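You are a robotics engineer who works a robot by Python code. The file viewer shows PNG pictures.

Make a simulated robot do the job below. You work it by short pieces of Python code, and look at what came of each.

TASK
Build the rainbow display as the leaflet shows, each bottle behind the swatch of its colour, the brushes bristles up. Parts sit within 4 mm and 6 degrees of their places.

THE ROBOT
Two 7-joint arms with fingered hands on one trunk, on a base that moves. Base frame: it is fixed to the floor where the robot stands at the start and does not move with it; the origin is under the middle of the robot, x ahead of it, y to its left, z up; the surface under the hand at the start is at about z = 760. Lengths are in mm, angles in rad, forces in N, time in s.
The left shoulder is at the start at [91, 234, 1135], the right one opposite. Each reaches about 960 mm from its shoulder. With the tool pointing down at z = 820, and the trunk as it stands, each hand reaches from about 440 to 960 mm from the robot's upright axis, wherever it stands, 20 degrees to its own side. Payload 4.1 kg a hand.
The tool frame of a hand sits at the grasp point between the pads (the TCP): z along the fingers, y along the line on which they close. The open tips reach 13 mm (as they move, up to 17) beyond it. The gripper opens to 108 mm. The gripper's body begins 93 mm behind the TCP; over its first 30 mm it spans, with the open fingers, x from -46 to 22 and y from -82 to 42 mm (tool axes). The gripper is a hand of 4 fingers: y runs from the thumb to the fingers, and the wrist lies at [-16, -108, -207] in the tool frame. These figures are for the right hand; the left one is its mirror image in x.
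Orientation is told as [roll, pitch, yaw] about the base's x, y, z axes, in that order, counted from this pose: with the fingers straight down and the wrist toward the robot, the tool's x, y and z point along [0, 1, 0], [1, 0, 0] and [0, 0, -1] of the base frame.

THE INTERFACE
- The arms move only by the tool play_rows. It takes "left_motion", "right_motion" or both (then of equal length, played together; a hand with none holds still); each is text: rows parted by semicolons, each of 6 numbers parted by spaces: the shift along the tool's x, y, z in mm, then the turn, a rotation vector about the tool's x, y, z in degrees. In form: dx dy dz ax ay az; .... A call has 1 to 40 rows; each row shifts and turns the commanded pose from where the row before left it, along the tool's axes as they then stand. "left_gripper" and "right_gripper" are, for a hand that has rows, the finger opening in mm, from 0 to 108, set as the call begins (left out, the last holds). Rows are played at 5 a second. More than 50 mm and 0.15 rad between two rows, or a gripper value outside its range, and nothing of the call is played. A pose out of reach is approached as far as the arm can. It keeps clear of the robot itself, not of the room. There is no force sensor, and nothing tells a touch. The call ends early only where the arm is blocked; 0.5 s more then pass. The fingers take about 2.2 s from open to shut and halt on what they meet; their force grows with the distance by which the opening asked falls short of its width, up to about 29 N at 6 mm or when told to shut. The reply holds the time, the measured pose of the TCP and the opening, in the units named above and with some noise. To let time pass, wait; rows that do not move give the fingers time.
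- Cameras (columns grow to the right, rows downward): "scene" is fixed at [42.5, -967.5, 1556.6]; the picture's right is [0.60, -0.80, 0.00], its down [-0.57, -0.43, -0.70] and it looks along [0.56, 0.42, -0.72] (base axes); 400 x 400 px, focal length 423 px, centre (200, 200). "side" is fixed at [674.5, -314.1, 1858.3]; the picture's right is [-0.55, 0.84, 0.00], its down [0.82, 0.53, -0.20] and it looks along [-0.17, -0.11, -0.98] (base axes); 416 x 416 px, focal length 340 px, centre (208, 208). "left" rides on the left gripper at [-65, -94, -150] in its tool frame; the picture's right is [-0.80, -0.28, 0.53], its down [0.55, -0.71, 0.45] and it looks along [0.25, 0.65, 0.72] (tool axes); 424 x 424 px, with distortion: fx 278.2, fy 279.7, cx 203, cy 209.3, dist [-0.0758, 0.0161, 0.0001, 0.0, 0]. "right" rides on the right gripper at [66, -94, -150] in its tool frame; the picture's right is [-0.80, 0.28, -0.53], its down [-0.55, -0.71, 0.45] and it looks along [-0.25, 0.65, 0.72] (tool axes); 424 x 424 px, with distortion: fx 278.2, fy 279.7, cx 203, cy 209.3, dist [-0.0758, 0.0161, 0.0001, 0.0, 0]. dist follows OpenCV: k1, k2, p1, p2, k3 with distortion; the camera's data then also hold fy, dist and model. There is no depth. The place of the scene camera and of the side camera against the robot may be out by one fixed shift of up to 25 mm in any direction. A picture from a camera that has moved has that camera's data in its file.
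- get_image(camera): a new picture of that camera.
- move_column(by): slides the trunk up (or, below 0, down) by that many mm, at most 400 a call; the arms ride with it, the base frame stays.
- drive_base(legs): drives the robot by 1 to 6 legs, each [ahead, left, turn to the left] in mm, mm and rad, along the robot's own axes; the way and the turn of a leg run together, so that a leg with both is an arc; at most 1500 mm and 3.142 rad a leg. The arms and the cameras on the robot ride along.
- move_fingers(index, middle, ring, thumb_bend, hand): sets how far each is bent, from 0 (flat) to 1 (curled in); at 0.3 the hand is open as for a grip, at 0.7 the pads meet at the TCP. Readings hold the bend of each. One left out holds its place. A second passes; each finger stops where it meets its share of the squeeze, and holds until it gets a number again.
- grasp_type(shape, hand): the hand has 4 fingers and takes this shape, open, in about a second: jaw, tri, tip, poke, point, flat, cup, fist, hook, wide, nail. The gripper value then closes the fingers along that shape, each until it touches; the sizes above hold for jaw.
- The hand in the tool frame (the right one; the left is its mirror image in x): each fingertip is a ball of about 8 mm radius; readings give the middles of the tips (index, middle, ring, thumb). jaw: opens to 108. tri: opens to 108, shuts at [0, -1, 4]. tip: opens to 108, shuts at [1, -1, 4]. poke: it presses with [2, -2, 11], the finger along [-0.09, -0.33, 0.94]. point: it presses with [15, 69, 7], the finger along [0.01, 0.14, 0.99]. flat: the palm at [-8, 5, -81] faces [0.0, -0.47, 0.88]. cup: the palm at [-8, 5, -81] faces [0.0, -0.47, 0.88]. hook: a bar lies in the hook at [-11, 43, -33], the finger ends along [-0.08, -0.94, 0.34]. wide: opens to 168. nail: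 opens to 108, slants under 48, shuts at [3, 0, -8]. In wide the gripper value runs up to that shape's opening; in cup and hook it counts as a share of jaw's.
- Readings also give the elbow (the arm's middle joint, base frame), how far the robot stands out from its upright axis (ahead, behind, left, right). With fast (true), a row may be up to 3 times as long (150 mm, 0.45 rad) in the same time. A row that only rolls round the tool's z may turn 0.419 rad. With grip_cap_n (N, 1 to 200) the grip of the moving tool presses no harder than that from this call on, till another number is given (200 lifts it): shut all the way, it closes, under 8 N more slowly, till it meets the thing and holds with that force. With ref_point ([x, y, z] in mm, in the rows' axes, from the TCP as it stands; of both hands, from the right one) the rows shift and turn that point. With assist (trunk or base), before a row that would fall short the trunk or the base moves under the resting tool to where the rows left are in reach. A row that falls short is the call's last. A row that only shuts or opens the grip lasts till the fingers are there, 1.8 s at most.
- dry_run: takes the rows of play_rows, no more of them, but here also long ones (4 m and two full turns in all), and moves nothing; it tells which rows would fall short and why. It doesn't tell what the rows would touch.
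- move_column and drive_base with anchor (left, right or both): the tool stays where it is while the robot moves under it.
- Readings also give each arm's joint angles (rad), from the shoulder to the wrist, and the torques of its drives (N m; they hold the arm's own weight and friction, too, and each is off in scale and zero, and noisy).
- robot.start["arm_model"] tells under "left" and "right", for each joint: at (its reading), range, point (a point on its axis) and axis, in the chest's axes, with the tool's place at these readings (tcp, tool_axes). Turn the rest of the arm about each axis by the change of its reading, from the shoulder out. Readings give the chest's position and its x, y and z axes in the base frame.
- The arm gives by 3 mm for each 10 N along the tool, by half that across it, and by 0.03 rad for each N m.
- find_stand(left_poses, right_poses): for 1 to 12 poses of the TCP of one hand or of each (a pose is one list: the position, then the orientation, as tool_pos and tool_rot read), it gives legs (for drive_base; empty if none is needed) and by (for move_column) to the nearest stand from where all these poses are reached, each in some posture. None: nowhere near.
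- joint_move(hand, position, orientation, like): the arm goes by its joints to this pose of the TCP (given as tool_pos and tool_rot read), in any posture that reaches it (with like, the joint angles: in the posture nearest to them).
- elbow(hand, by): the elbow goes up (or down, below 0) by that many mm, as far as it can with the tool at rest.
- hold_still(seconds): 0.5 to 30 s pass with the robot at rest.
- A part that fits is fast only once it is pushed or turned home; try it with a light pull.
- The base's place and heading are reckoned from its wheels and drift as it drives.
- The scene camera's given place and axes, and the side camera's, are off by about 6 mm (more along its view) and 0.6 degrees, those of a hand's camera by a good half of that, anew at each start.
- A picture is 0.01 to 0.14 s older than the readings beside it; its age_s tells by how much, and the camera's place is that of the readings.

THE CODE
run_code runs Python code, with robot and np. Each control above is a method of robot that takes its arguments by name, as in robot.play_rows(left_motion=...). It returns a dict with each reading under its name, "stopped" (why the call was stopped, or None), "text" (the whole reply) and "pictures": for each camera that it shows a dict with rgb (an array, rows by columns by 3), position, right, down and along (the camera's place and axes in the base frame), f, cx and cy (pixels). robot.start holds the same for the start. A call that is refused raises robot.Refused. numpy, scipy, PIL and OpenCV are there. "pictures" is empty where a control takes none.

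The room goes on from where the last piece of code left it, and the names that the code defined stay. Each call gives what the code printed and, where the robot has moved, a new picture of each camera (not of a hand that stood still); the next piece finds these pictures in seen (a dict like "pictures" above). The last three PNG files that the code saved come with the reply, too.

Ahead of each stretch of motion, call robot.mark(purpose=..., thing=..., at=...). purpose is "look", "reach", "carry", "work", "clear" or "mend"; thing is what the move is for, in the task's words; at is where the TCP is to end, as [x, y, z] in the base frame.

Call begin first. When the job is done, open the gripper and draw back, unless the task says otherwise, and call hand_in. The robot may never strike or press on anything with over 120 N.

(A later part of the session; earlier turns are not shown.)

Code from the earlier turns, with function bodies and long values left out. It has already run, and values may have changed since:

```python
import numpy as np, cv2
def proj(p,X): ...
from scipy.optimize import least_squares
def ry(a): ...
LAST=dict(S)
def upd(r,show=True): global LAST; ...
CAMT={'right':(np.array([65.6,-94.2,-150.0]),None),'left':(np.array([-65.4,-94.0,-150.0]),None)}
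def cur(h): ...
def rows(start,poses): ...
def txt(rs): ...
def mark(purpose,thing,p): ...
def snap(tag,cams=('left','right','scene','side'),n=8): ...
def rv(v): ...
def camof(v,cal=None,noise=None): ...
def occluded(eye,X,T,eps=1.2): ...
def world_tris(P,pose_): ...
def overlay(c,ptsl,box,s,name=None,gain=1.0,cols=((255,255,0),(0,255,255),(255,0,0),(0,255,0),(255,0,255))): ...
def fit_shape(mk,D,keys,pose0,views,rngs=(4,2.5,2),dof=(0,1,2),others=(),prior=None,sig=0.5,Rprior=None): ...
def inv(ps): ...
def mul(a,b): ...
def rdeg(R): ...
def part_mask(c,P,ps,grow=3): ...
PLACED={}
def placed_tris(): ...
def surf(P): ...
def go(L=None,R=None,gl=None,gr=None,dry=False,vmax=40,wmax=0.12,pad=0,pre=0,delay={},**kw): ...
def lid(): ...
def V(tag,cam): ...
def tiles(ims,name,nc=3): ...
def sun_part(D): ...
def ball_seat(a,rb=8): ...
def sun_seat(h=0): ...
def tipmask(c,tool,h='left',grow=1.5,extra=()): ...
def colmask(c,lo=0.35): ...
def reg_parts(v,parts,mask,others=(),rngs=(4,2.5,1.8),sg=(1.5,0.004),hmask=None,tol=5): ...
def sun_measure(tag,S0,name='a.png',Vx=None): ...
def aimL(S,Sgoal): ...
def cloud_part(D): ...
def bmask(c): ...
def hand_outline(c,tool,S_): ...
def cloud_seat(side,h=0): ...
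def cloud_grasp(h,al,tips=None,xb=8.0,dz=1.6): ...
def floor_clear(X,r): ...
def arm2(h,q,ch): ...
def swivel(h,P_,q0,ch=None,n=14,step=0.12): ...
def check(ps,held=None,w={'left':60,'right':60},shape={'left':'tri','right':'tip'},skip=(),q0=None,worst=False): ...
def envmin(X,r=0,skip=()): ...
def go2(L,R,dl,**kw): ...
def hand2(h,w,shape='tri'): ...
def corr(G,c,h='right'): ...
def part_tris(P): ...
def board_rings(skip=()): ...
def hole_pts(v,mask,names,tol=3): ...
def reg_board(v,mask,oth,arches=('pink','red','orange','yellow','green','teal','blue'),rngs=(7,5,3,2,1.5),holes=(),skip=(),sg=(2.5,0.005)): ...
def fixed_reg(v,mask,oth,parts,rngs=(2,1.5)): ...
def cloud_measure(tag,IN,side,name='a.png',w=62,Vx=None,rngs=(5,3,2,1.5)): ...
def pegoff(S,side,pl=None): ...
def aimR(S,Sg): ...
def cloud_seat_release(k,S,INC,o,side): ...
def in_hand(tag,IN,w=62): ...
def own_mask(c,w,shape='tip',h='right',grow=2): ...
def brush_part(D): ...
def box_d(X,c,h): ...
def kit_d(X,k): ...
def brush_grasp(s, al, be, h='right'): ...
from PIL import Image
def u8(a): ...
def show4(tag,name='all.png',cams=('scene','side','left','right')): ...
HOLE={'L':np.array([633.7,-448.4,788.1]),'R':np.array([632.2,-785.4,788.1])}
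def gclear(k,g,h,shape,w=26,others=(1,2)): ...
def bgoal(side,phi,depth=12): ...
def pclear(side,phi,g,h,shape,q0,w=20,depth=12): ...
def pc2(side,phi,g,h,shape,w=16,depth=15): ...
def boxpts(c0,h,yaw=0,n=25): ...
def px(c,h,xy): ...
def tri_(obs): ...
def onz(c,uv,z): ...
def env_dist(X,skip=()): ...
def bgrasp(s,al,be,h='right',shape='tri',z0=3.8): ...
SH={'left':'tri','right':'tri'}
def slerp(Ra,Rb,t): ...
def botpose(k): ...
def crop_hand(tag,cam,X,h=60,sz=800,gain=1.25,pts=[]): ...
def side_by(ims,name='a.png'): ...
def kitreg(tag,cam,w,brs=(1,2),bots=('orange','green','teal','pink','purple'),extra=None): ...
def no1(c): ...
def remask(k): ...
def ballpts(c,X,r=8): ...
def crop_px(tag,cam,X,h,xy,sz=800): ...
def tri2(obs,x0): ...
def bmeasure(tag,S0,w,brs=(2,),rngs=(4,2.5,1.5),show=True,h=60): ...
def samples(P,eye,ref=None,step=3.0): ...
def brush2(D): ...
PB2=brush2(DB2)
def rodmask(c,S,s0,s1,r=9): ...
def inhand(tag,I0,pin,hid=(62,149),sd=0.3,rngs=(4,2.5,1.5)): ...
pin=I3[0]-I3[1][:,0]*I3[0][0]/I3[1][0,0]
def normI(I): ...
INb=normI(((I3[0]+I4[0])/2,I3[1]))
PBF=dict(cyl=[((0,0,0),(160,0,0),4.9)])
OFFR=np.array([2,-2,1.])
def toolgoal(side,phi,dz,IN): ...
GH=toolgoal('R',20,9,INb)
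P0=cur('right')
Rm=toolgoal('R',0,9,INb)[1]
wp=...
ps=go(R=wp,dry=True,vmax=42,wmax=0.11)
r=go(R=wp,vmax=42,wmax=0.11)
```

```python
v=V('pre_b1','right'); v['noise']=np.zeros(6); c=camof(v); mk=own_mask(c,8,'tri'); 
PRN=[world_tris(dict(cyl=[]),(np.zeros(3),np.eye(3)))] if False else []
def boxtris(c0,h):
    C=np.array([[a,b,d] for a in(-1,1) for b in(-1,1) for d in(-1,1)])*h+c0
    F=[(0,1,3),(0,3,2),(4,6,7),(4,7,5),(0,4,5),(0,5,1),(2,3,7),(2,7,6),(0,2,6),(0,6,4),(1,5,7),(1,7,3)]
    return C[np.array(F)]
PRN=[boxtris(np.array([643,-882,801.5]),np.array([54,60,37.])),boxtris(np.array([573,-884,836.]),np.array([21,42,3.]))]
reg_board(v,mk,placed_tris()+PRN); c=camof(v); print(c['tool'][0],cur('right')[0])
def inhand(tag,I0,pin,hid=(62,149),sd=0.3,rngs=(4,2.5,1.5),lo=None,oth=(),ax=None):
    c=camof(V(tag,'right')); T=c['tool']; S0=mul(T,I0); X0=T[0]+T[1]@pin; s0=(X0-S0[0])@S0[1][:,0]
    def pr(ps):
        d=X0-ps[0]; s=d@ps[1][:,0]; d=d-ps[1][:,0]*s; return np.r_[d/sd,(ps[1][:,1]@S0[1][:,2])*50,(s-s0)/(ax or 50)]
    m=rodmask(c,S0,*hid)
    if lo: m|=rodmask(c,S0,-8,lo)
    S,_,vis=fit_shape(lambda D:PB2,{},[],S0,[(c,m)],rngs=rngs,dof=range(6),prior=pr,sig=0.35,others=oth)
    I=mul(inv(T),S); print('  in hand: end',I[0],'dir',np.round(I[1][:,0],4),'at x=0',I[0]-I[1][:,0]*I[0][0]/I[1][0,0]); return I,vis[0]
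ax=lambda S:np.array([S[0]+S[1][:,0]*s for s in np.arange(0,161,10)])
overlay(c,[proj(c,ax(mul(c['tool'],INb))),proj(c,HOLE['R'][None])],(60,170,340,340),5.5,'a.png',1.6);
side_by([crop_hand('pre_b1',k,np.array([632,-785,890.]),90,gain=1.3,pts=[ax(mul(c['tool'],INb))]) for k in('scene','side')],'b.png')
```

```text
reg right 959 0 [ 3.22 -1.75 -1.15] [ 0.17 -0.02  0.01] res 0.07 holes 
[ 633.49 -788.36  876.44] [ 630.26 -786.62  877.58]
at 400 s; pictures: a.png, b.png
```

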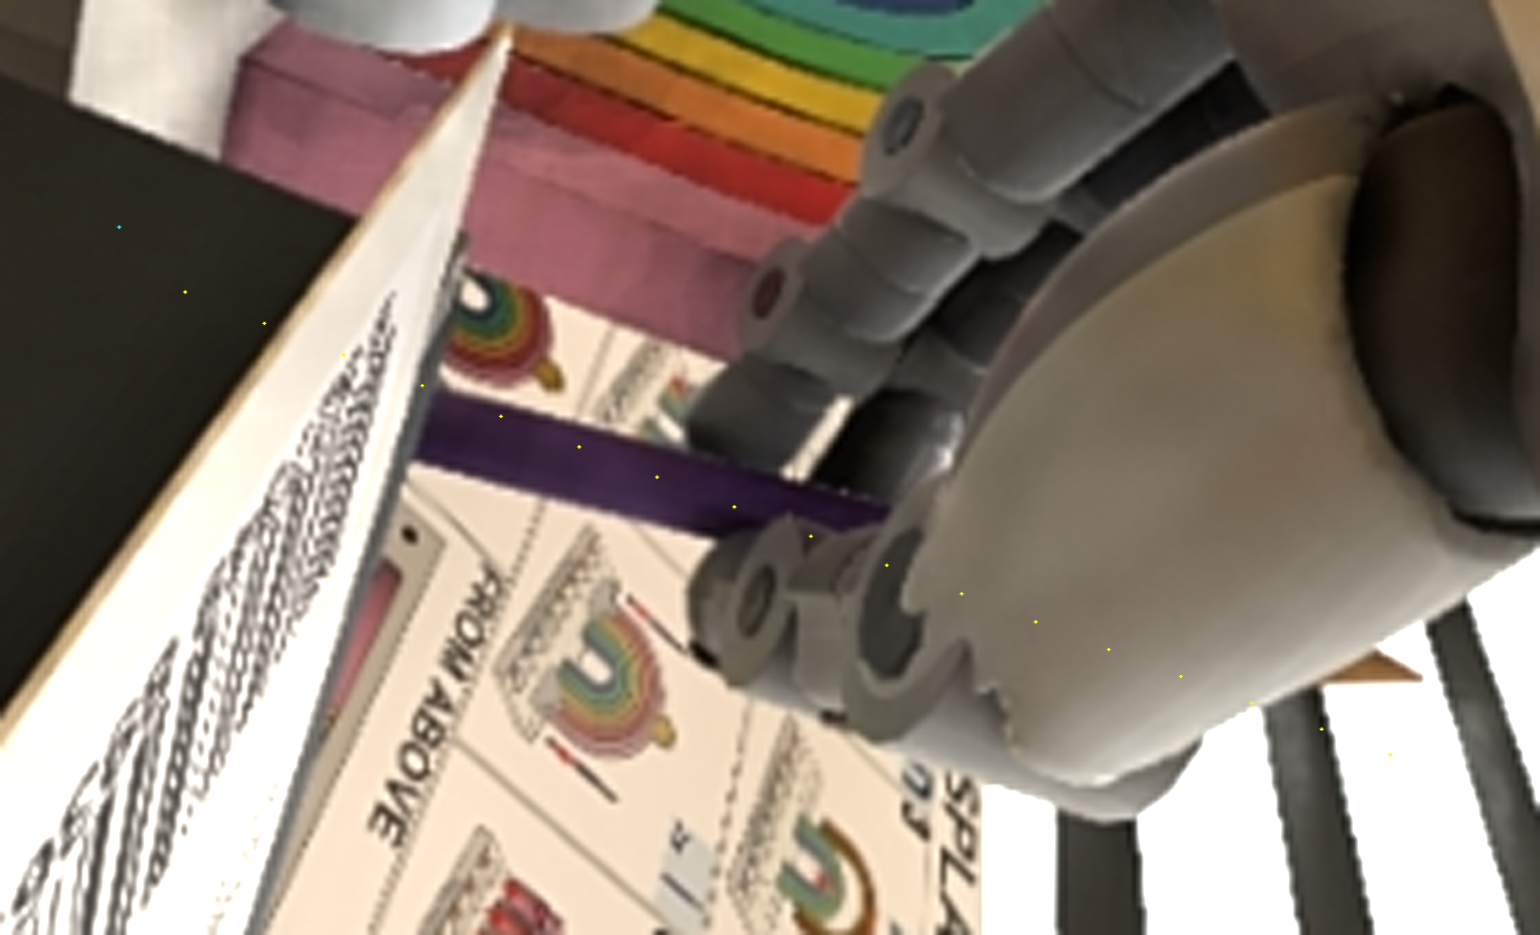

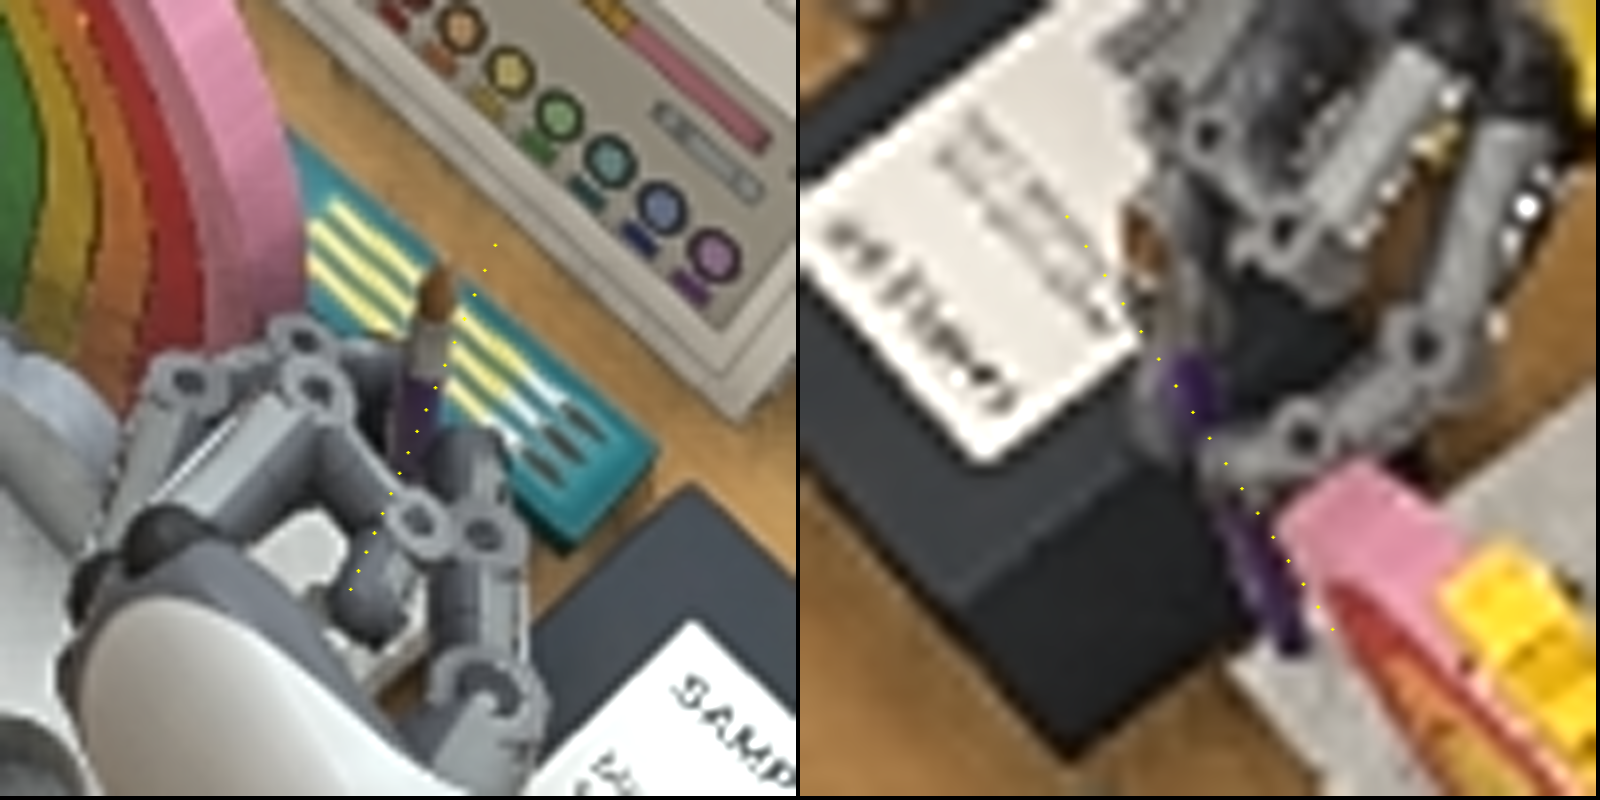

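```python
def fixcam(tag,k,S0,w=8):
    Vx=V(tag,k); cf=camof(Vx); cf['tool']=camof(V(tag,'right'))['tool']; mf=own_mask(cf,w,'tri',grow=0)
    return fixed_reg(Vx,mf|part_mask(cf,PBF,S0,2),placed_tris()+PRN,[board_rings(),PLACED['pink'],PLACED['red']])
T=c['tool']; Rr=rv(np.radians([0,-9,0])); I0=(pin+Rr@(INb[0]-pin),Rr@INb[1]); S0=mul(T,I0); print(I0[0])
csn=fixcam('pre_b1','scene',S0); csd=fixcam('pre_b1','side',S0); csn['wt']=csd['wt']=0.7
def fit3(c,csn,csd,S0,pin,rm=((-8,38),(62,150)),rngs=(4,3,2,1.5),sd=1.0,name='a.png',sn=((-8,100),),sdm=((52,100),)):
    T=c['tool']; X0=T[0]+T[1]@pin; s0=77.5
    def pr(ps):
        d=X0-ps[0]; s=d@ps[1][:,0]; d=d-ps[1][:,0]*s; return np.r_[d/sd,(ps[1][:,1]@S0[1][:,2])*50,(s-s0)/3]
    S=S0
    for rg in rngs:
        vw=[(cc,np.any([rodmask(cc,S,a,b) for a,b in mm],0)) for cc,mm in[(c,rm),(csn,sn),(csd,sdm)]]
        S,_,vis=fit_shape(lambda D:PB2,{},[],S,vw,rngs=(rg,),dof=range(6),prior=pr,sig=0.35,others=placed_tris()+PRN)
    I=mul(inv(T),S); print('  in hand: end',I[0],'dir',np.round(I[1][:,0],4),'at x=0',I[0]-I[1][:,0]*I[0][0]/I[1][0,0],'al',np.degrees(np.arcsin(-I[1][2,0])))
    ims=[]
    for (cc,m),v1 in zip(vw,vis):
        X=S[0]+S[1][:,0]*75; uv=proj(cc,X[None])[0]; h=(105 if cc is c else 75)*cc['f']/np.linalg.norm(X-cc['position']); sz=900 if cc is c else 450; a=np.linspace(0,6.28,14)
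        ims.append(Image.fromarray(overlay(cc,[v1,proj(cc,HOLE[SIDE]+5.5*np.c_[np.cos(a),np.sin(a),a*0])],(uv[0]-h,uv[1]-h,uv[0]+h,uv[1]+h),sz/(2*h),None,1.6 if cc is c else 1.2)).crop((0,0,sz,sz)))
    im=Image.new('RGB',(1350,900)); im.paste(ims[0],(0,0)); im.paste(ims[1],(900,0)); im.paste(ims[2],(900,450)); im.save(name)
    print('  end rel hole',S[0]-HOLE[SIDE],'tilt u,v',np.degrees(S[1][:2,0]))
    return S,normI(I)
SIDE='R'; S,Ib=fit3(c,csn,csd,S0,pin)
```

```text
[70.47 -4.6  34.16]
  shift scene [0.08 0.01]
  shift side [-0.02  0.01]
  fit n [19, 49, 81] med 0.23 sd [0.69 0.85 0.67 0.7  0.53 1.98]
  fit n [20, 45, 79] med 0.2 sd [0.65 0.81 0.65 0.68 0.5  1.98]
  fit n [20, 38, 79] med 0.21 sd [0.62 0.75 0.73 0.65 0.51 1.97]
  fit n [18, 40, 76] med 0.2 sd [0.56 0.67 0.69 0.59 0.45 1.97]
  in hand: end [73.62 -5.44 35.02] dir [-0.91  0.06 -0.42] at x=0 [ 0.   -0.57  1.15] al 24.658285845852287
  end rel hole [14.81  0.56  7.83] tilt u,v [-8.68 -2.6 ]
at 400 s; pictures: a.png
```

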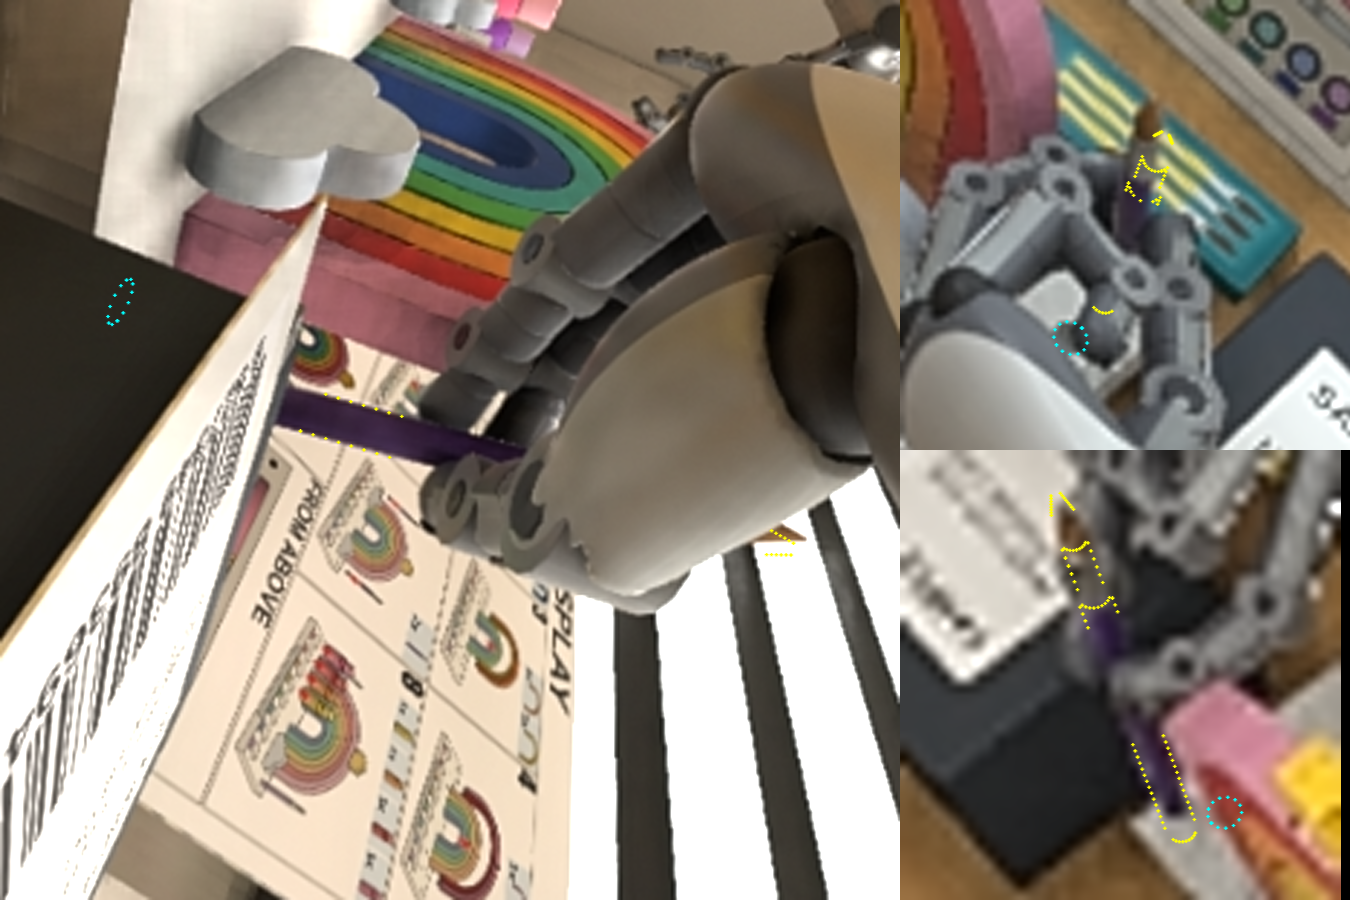

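```python
Xc=np.array([632,-785,890.])
o1=(c,np.array([60,170])+np.array([1420,680])/5.5); o2=crop_px('pre_b1','scene',Xc,90,(440,262)); o3=crop_px('pre_b1','side',Xc,90,(333,203)); o4=crop_px('pre_b1','side',Xc,90,(492,645))
Xt,rs=tri2([o1,o2,o3],np.array([620,-790,950.])); print(Xt,rs)
mid_=(c,np.array([60,170])+np.array([520,447])/5.5)
def res(x):
    e=Xt+159*x/np.linalg.norm(x); a,b=proj(c,np.array([e,Xt])); n=np.array([-(b-a)[1],(b-a)[0]])/np.linalg.norm(b-a)
    return np.r_[proj(o4[0],e[None])[0]-o4[1],(mid_[1]-a)@n*.5,np.linalg.norm(x)-1]
so=least_squares(res,np.array([.15,0,-1])); d=so.x/np.linalg.norm(so.x); print(d,so.fun)
x=-d; z=S0[1][:,2]-x*(x@S0[1][:,2]); z/=np.linalg.norm(z); S0=(Xt+159*d,np.c_[x,np.cross(z,x),z]); I=mul(inv(T),S0); print(I[0],I[0]-I[1][:,0]*I[0][0]/I[1][0,0])
def fit3(c,csn,csd,S0,pin,rm=((-8,38),(62,150)),rngs=(2,1.5),sd=1.0,name='a.png',sn=((-8,100),),sdm=((52,100),)):
    T=c['tool']; X0=T[0]+T[1]@pin; s0=(X0-S0[0])@S0[1][:,0]
    def pr(ps):
        d=X0-ps[0]; s=d@ps[1][:,0]; d=d-ps[1][:,0]*s; return np.r_[d/sd,(ps[1][:,1]@S0[1][:,2])*50,(s-s0)/3]
    S=S0
    for rg in rngs:
        vw=[(cc,np.any([rodmask(cc,S,a,b) for a,b in mm],0)) for cc,mm in[(c,rm),(csn,sn),(csd,sdm)]]
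        S,_,vis=fit_shape(lambda D:PB2,{},[],S,vw,rngs=(rg,),dof=range(6),prior=pr,sig=0.35,others=placed_tris()+PRN)
    I=mul(inv(T),S); print('  in hand: end',I[0],'dir',np.round(I[1][:,0],4),'at x=0',I[0]-I[1][:,0]*I[0][0]/I[1][0,0],'al',np.degrees(np.arcsin(-I[1][2,0])))
    ims=[]
    for (cc,m),v1 in zip(vw,vis):
        X=S[0]+S[1][:,0]*75; uv=proj(cc,X[None])[0]; h=(105 if cc is c else 75)*cc['f']/np.linalg.norm(X-cc['position']); sz=900 if cc is c else 450; a=np.linspace(0,6.28,14)
        ims.append(Image.fromarray(overlay(cc,[v1,proj(cc,HOLE[SIDE]+5.5*np.c_[np.cos(a),np.sin(a),a*0])],(uv[0]-h,uv[1]-h,uv[0]+h,uv[1]+h),sz/(2*h),None,1.6 if cc is c else 1.2)).crop((0,0,sz,sz)))
    im=Image.new('RGB',(1350,900)); im.paste(ims[0],(0,0)); im.paste(ims[1],(900,0)); im.paste(ims[2],(900,450)); im.save(name)
    print('  end rel hole',S[0]-HOLE[SIDE],'tilt u,v',np.degrees(S[1][:2,0]))
    return S,normI(I)
S,Ib=fit3(c,csn,csd,S0,pin,sd=2)
```

```text
[ 625.38 -784.15  957.17] [ 0.  -0.3  0.4  0.  -0.6 -0.1]
[ 0.12 -0.04 -0.99] [ 0.14  0.01 -0.08 -0.  ]
[71.3  -9.23 29.73] [0.   0.57 1.9 ]
  fit n [26, 55, 91] med 0.15 sd [0.4  0.45 0.29 0.42 0.32 1.98]
  fit n [27, 60, 90] med 0.15 sd [0.42 0.48 0.33 0.43 0.34 1.98]
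  in hand: end [71.4  -8.9  29.92] dir [-0.92  0.13 -0.36] at x=0 [0.   0.85 2.03] al 21.15655996784473
  end rel hole [11.93 -4.3  11.15] tilt u,v [-6.74  2.08]
at 400 s; pictures: a.png
```

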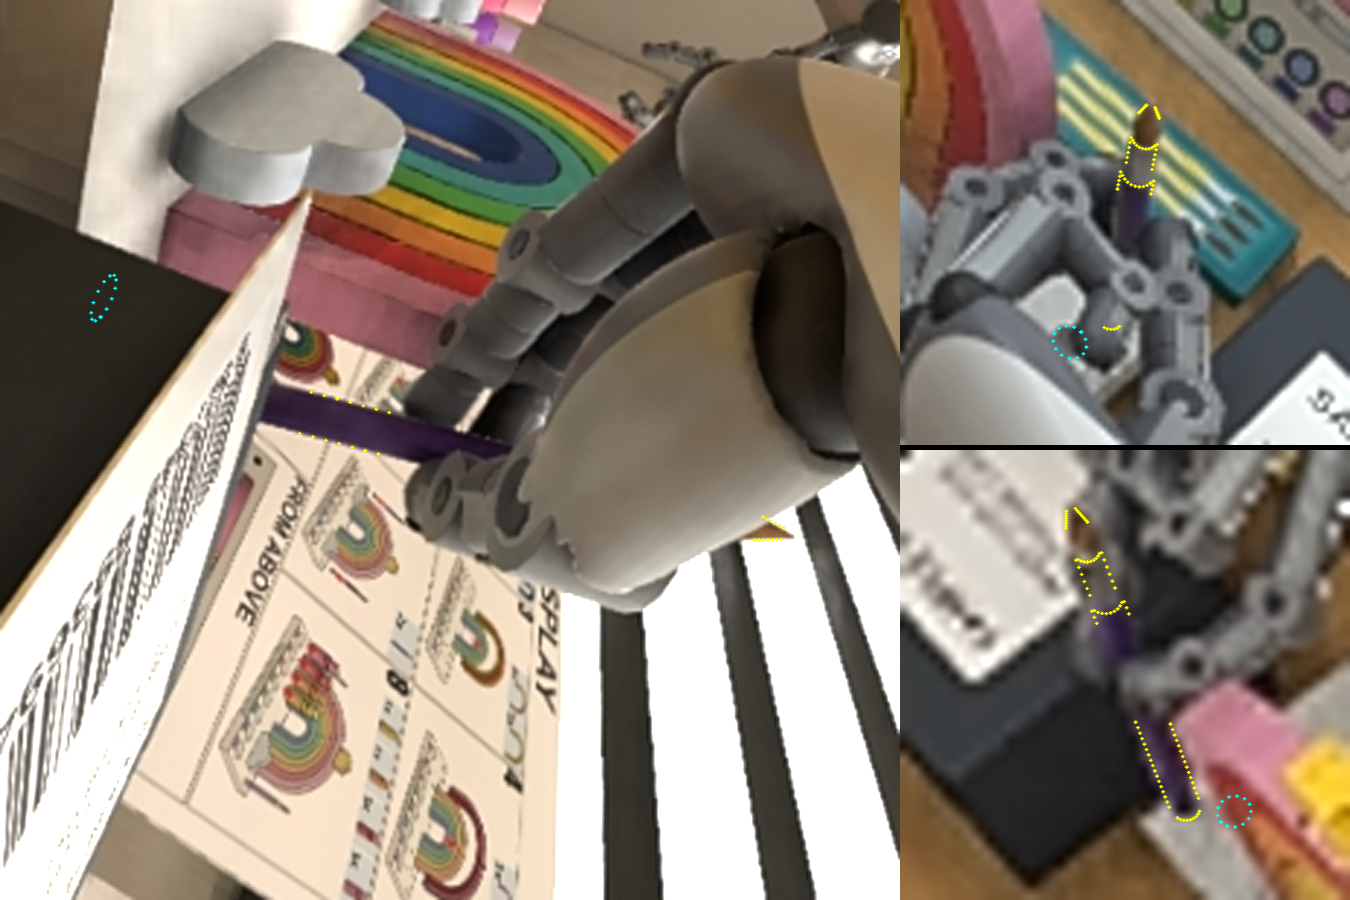

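```python
for phi in(8,4,0,-4):
    G=toolgoal('R',phi,4,Ib); cam=G[0]+G[1]@CAMT['right'][0]; a=np.linspace(0,6.28,12); ring=HOLE['R']+7*np.c_[np.cos(a),np.sin(a),a*0]+[0,0,.5]
    G2=toolgoal('R',phi,-15,Ib); So,ro=hand2('right',6,'tri'); X=So@G2[1].T+G2[0]; d=env_dist(X)
    print(phi,np.round(cam),occluded(cam,ring,np.concatenate(placed_tris()+PRN)).astype(int),{k:round((d[k]-ro).min(),1) for k in('p_pink','p_cloud1','printer')})
```

```text
8 [ 476. -894.  852.] [0 0 0 0 0 0 0 0 0 0 0 0] {'p_pink': 7.7, 'p_cloud1': 22.5, 'printer': 8.7}
4 [ 469. -882.  852.] [0 0 0 0 0 0 0 0 0 0 0 0] {'p_pink': 6.2, 'p_cloud1': 20.9, 'printer': 8.8}
0 [ 462. -871.  852.] [0 0 0 0 0 0 0 0 0 0 0 0] {'p_pink': 4.8, 'p_cloud1': 19.4, 'printer': 9.1}
-4 [ 457. -859.  852.] [0 0 0 0 0 0 0 0 0 0 0 0] {'p_pink': 3.4, 'p_cloud1': 18.2, 'printer': 10.1}
at 400 s; pictures: none, as the robot has not moved
```

```python
G=toolgoal('R',3,4.5,Ib); Gc=corr(G,c)
ps=go(R=[Gc],dry=True,vmax=10,wmax=0.11); check(ps,held=('right',PBF,Ib),w={'left':40,'right':8},shape=SH)
r=go(R=[Gc],vmax=10,wmax=0.11); print(r['stopped'],LAST['right_fingertips'])
def bmeas(tag,I0,pin=None,rngs=(5,3,2,1.5),**kw):
    snap(tag); v=V(tag,'right'); v['noise']=np.zeros(6); c=camof(v); mk=own_mask(c,8,'tri')|part_mask(c,PBF,mul(c['tool'],I0),4)
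    reg_board(v,mk,placed_tris()+PRN,holes=['b'+SIDE]); c=camof(v); print('  true-reading',c['tool'][0]-cur('right')[0])
    pin=I0[0]-I0[1][:,0]*I0[0][0]/I0[1][0,0] if pin is None else pin
    I,_=inhand(tag,I0,pin,hid=(60,151),rngs=rngs,oth=placed_tris()+PRN+[lid()],ax=2); S0=mul(c['tool'],I)
    csn=fixcam(tag,'scene',S0); csd=fixcam(tag,'side',S0); csn['wt']=csd['wt']=0.7
    S,I=fit3(c,csn,csd,S0,pin,rm=((60,151),),**kw); return c,S,I
c,S,Ic=bmeas('low_rb1',Ib)
```

```text
5 rows; every row is in reach
  right hand (4, 'p_pink', 4) floor (63, 0) arm (89, 'printer', 0) held (21, 'p_cloud1', 4) q [  61.   87. -116.   94. -118.  -50.  127.] 
  arm-arm [364, 364, 364, 364, 364]
right at [ 626.96 -784.76  872.46] err [-0.98 -1.01  0.38] rot err [ 0.2  -0.02 -0.19] w 4.5 q [  64.   88. -120.   94. -116.  -52.  125.] t 401.9
None [[10.0, 8.4, 5.1], [-10.2, 10.0, 3.5], [-27.4, -5.3, -67.6], [0.0, -13.0, 2.5]]
  reg right 1098 0 [ 3.49 -0.45 -0.8 ] [ 0.1  -0.05  0.08] res 0.07 holes 
  true-reading [ 3.51 -0.45 -0.8 ]
  fit n [58] med 0.07 sd [1.98 1.13 0.63 1.32 2.3  2.  ]
  in hand: end [70.88 -5.91 35.47] dir [-0.9   0.09 -0.42] at x=0 [0.   0.74 2.8 ]
  shift scene [0.02 0.06]
  shift side [-0.2   0.14]
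  fit n [58, 47, 68] med 0.13 sd [0.55 0.32 0.19 0.27 0.44 1.99]
  fit n [57, 47, 69] med 0.14 sd [0.53 0.31 0.19 0.26 0.43 2.  ]
  in hand: end [70.88 -7.04 33.13] dir [-0.91  0.1  -0.4 ] at x=0 [0.   0.38 2.07] al 23.54353531161043
  end rel hole [3.32 3.25 5.23] tilt u,v [-2.3 -1.9]
at 402 s; pictures: scene, right, side, a.png
```

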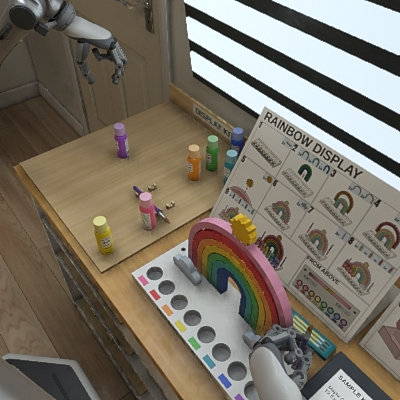

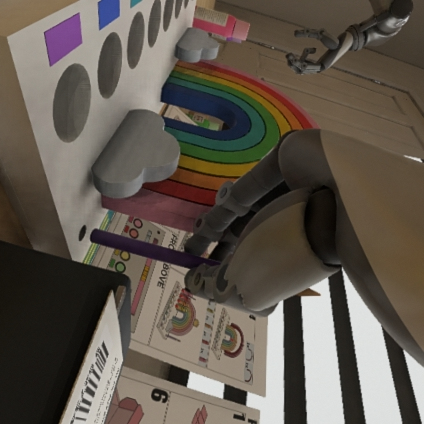

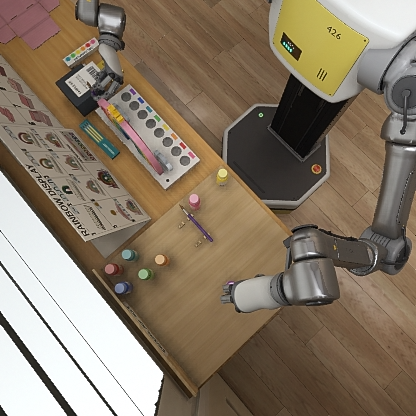

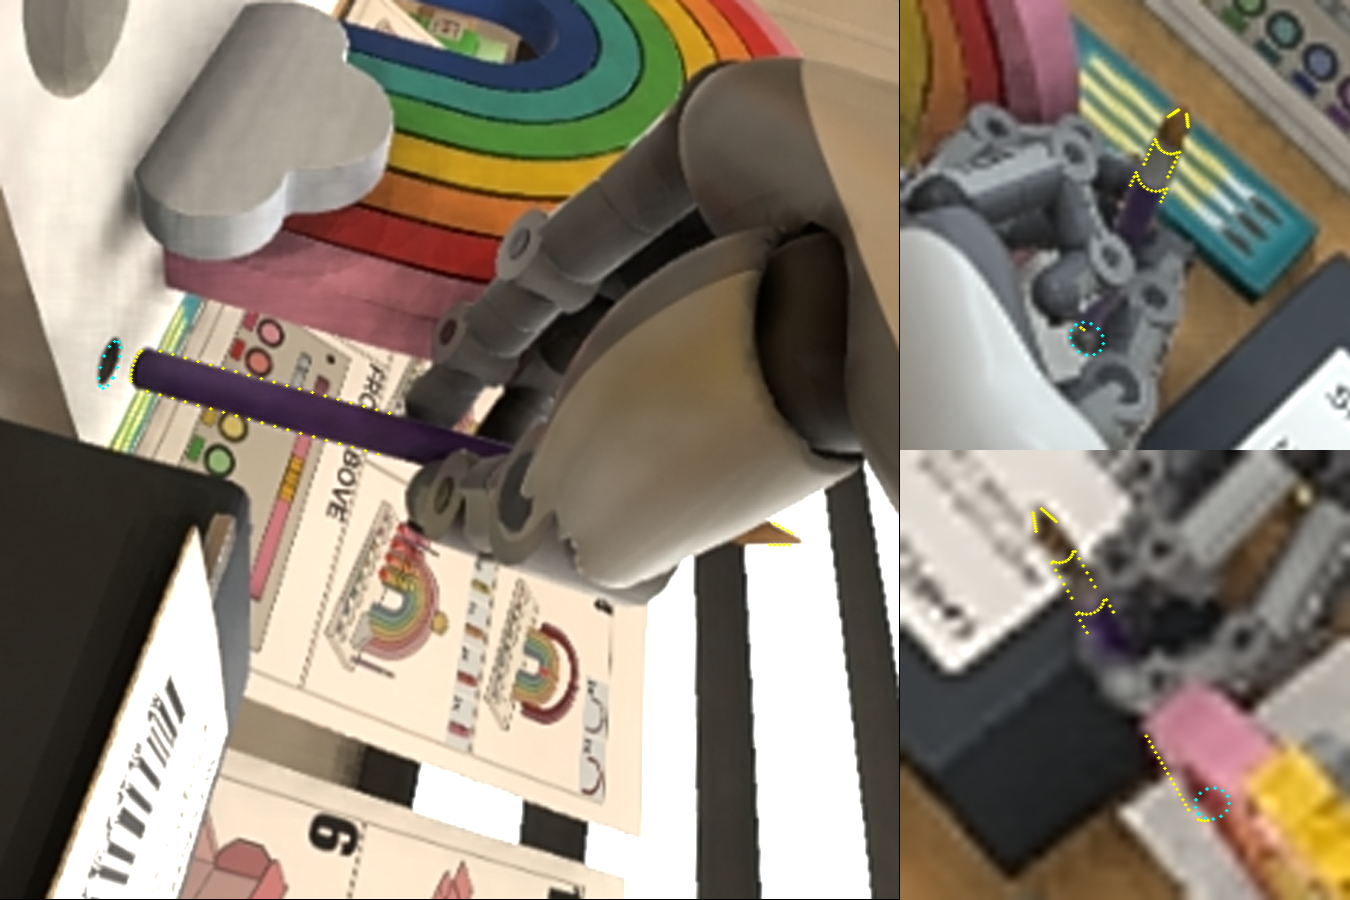

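```python
def driftI(I,deg):
    p0=I[0]-I[1][:,0]*I[0][0]/I[1][0,0]; Rr=rv(np.radians([0,-deg,0])); return (p0+Rr@(I[0]-p0),Rr@I[1])
Ip=driftI(Ic,1.5); G=toolgoal('R',3,1.8,Ip); Gc=corr(G,c); print(Gc[0]-cur('right')[0],rdeg(Gc[1]@cur('right')[1].T))
def steps(h,poses,**kw):
    r=upd(robot.play_rows(**{h+'_motion':txt(rows(cur(h),poses))},**kw)); print(h,'at',cur(h)[0],'w',r[h+'_width'],'tips',r[h+'_fingertips'],'t',r['t'],r['stopped']); return r
r=steps('right',[Gc],grip_cap_n=2.5)
c,S,Id=bmeas('al_rb1',Ip)
```

```text
[-0.09 -0.7  -2.96] [-1.93  3.78  0.95]
right at [ 628.   -784.45  868.29] w 6.1 tips [[9.0, 9.4, 5.1], [-8.5, 10.3, 3.9], [-26.5, -7.5, -65.7], [0.0, -13.0, 2.5]] t 402.8 None
  reg right 1086 0 [ 3.03 -2.57  0.48] [ 0.24 -0.13  0.01] res 0.07 holes 
  true-reading [ 3.03 -2.57  0.48]
  fit n [56] med 0.07 sd [2.1  1.26 0.85 1.58 2.65 2.  ]
  in hand: end [69.92 -3.97 37.42] dir [-0.89  0.06 -0.45] at x=0 [0.   0.54 1.8 ]
  shift scene [0.07 0.07]
  shift side [-0.13  0.08]
  fit n [57, 36, 69] med 0.16 sd [0.56 0.35 0.25 0.37 0.59 2.  ]
  fit n [55, 37, 72] med 0.12 sd [0.58 0.37 0.27 0.35 0.5  2.  ]
  in hand: end [69.97 -3.93 37.42] dir [-0.9   0.06 -0.44] at x=0 [0.   1.09 3.11] al 26.065254455743226
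  end rel hole [3.08 1.84 1.42] tilt u,v [-1.06 -1.63]
at 403 s; pictures: scene, right, side, a.png
```

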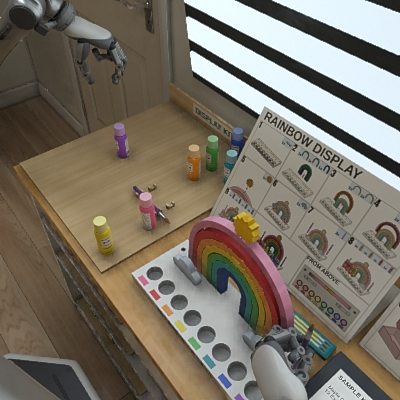

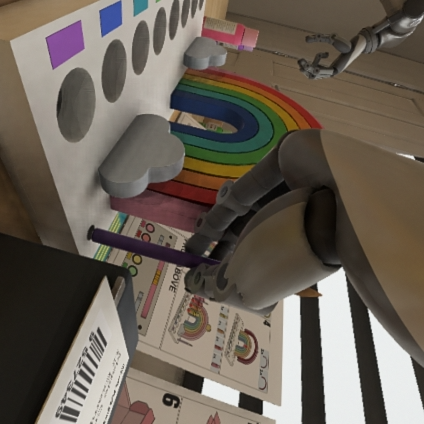

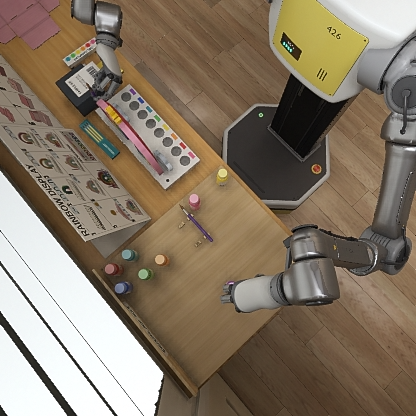

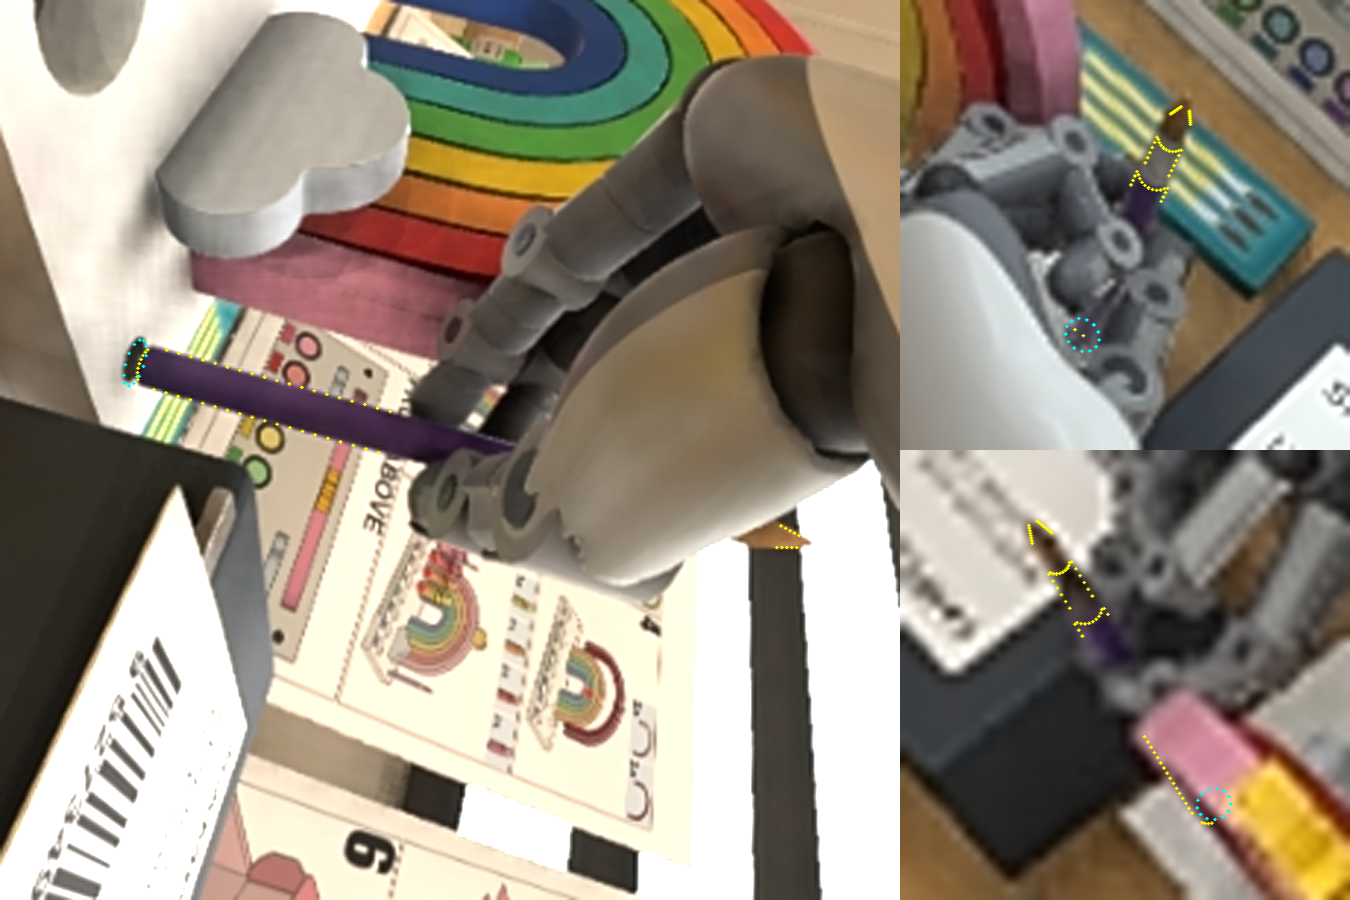

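```python
ims=[]
for k in('scene','side'):
    row=[crop_hand(tag,k,np.array([632,-690,920.]),170,sz=600,gain=1.15) for tag in('pre_b1','low_rb1','al_rb1')]
    side_by(row,'a.png' if k=='scene' else 'b.png')
def archpose(tag,name='pink',cams=('scene','side'),rngs=(10,7,4,2.5)):
    P,ps=PLACED[name]; vw=[]
    for k in cams:
        cf=camof(V(tag,k)); cf['tool']=camof(V(tag,'right'))['tool']; vw.append((cf,own_mask(cf,8,'tri',grow=1) if k!='right' else own_mask(cf,8,'tri')))
    oth=[world_tris(*PLACED[n]) for n in PLACED if n not in(name,'sun')]+[lid()]
    S_,_,vis=fit_shape(lambda D:P,{},[],ps,vw,rngs=rngs,dof=range(6),others=oth)
    print(tag,name,S_[0]-ps[0],rdeg(S_[1]@ps[1].T)); return S_
for tag in('pre_b1','low_rb1','al_rb1'): archpose(tag)
```

```text
fit n [370, 411] med 0.1 sd [0.24 0.26 0.29 0.66 0.21 0.12]
pre_b1 pink [0.37 0.19 0.1 ] [-0.18  0.01  0.03]
  fit n [354, 439] med 0.1 sd [0.22 0.27 0.3  0.58 0.19 0.12]
low_rb1 pink [ 2.64  1.74 -0.61] [-1.63  1.69  0.12]
  fit n [181, 344] med 0.27 sd [0.33 0.45 0.51 0.42 0.31 0.19]
al_rb1 pink [  3.94   3.68 -10.11] [ 0.9   0.01 -0.27]
at 403 s; pictures: a.png, b.png
```

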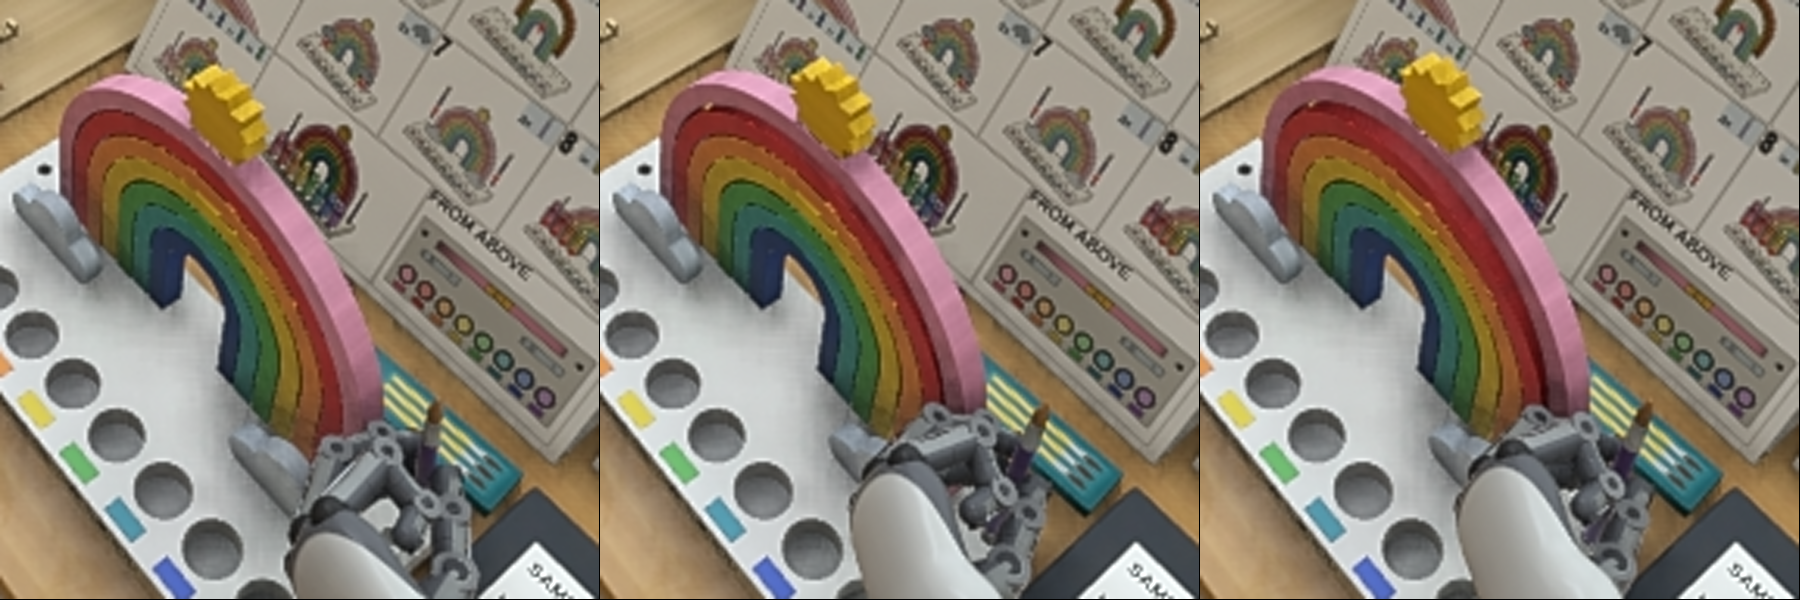

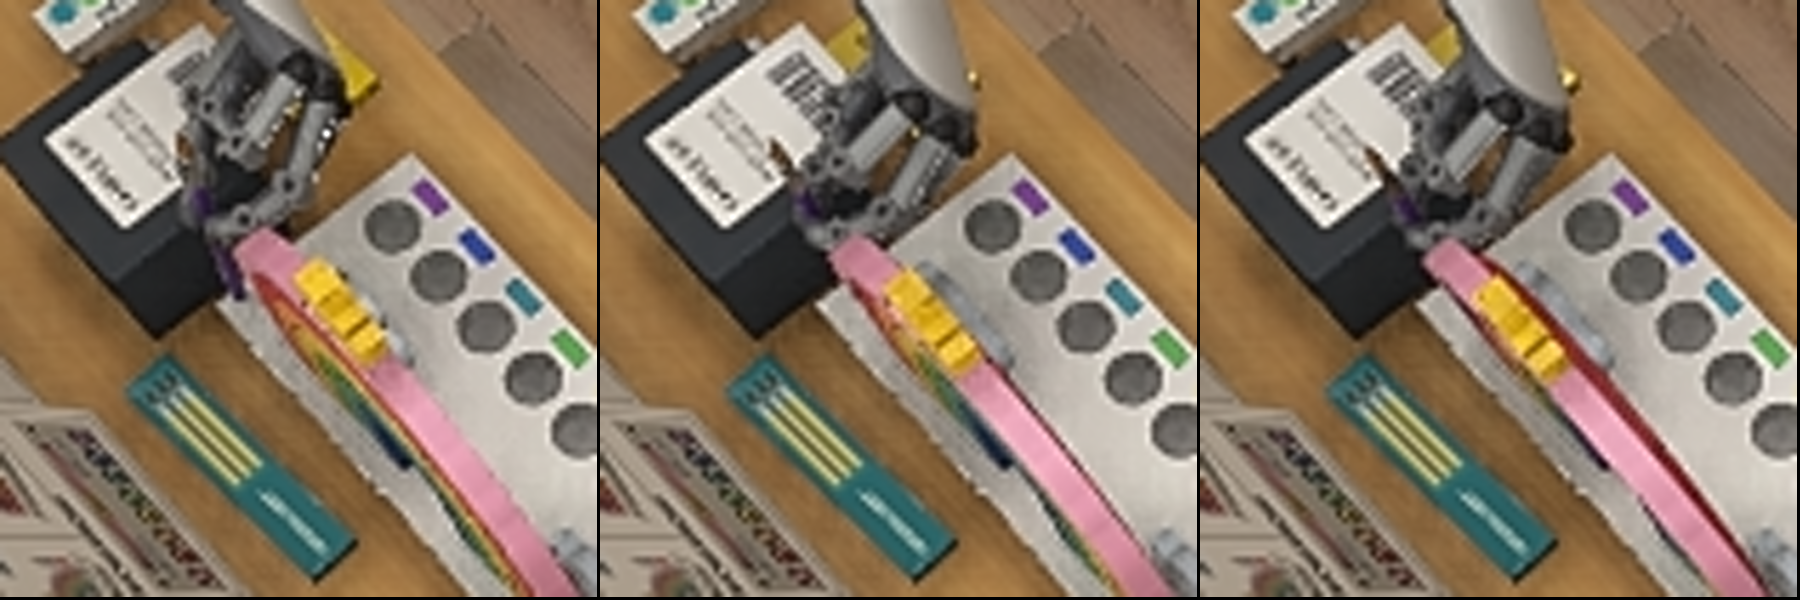

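```python
Tp=camof(V('pre_b1','right'))['tool']; Xc=np.array([632,-785,890.]); J={}
for nm,a,b in[('mid PIP',(188,380),(622,342)),('mid DIP',(303,341),(505,437)),('ring PIP',(316,388),(484,232)),('ring DIP',(421,523),(410,132))]:
    X,rs=tri2([crop_px('pre_b1','scene',Xc,90,a),crop_px('pre_b1','side',Xc,90,b)],Tp[0]); J[nm]=Tp[1].T@(X-Tp[0]); print(nm,J[nm],rs)
Pk,ps0=PLACED['pink']; print(ps0)
def tilted(a): 
    piv=np.array([ps0[0][0]+9,ps0[0][1],788.1]); Rr=ry(a); return (piv+Rr@(ps0[0]-piv),Rr@ps0[1])
vw=[]
for k in('scene','side'):
    cf=camof(V('al_rb1',k)); cf['tool']=c['tool']; vw.append((cf,own_mask(cf,8,'tri',grow=1)))
oth=[world_tris(*PLACED[n]) for n in PLACED if n not in('pink','sun')]+[lid()]
S_,_,vis=fit_shape(lambda D:Pk,{},[],tilted(3.8),vw,rngs=(4,3,2),dof=range(6),others=oth); print(S_[0]-ps0[0],rdeg(S_[1]@ps0[1].T))
T=c['tool']; print({k:np.round(T[0]+T[1]@x) for k,x in J.items()})
side_by([Image.fromarray(overlay(vw[0][0],[vis[0]],(170,200,330,360),5,None,1.2)),Image.fromarray(overlay(vw[1][0],[vis[1]],(70,60,190,180),6.6,None,1.2))])
```

```text
mid PIP [-18.21  43.99 -33.9 ] [ 0.  -0.   0.1 -0. ]
mid DIP [-16.47  27.89  -6.58] [-0.   0.  -0.1  0. ]
ring PIP [-40.58  21.25 -39.34] [ 0.  -0.   0.1 -0. ]
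ring DIP [-34.93  -6.72 -50.79] [-0.1  0.  -0.1  0. ]
(array([ 632.25, -617.36,  849.78]), array([[ 0.  ,  0.01, -1.  ],
       [-0.  ,  1.  ,  0.01],
       [ 1.  ,  0.  ,  0.  ]]))
  fit n [345, 473] med 0.1 sd [0.22 0.25 0.29 0.92 0.2  0.14]
[4.43 1.28 0.5 ] [0.61 3.   0.07]
{'mid PIP': array([ 608., -746.,  904.]), 'mid DIP': array([ 632., -761.,  889.]), 'ring PIP': array([ 612., -771.,  924.]), 'ring DIP': array([ 600., -799.,  921.])}
at 403 s; pictures: a.png
```

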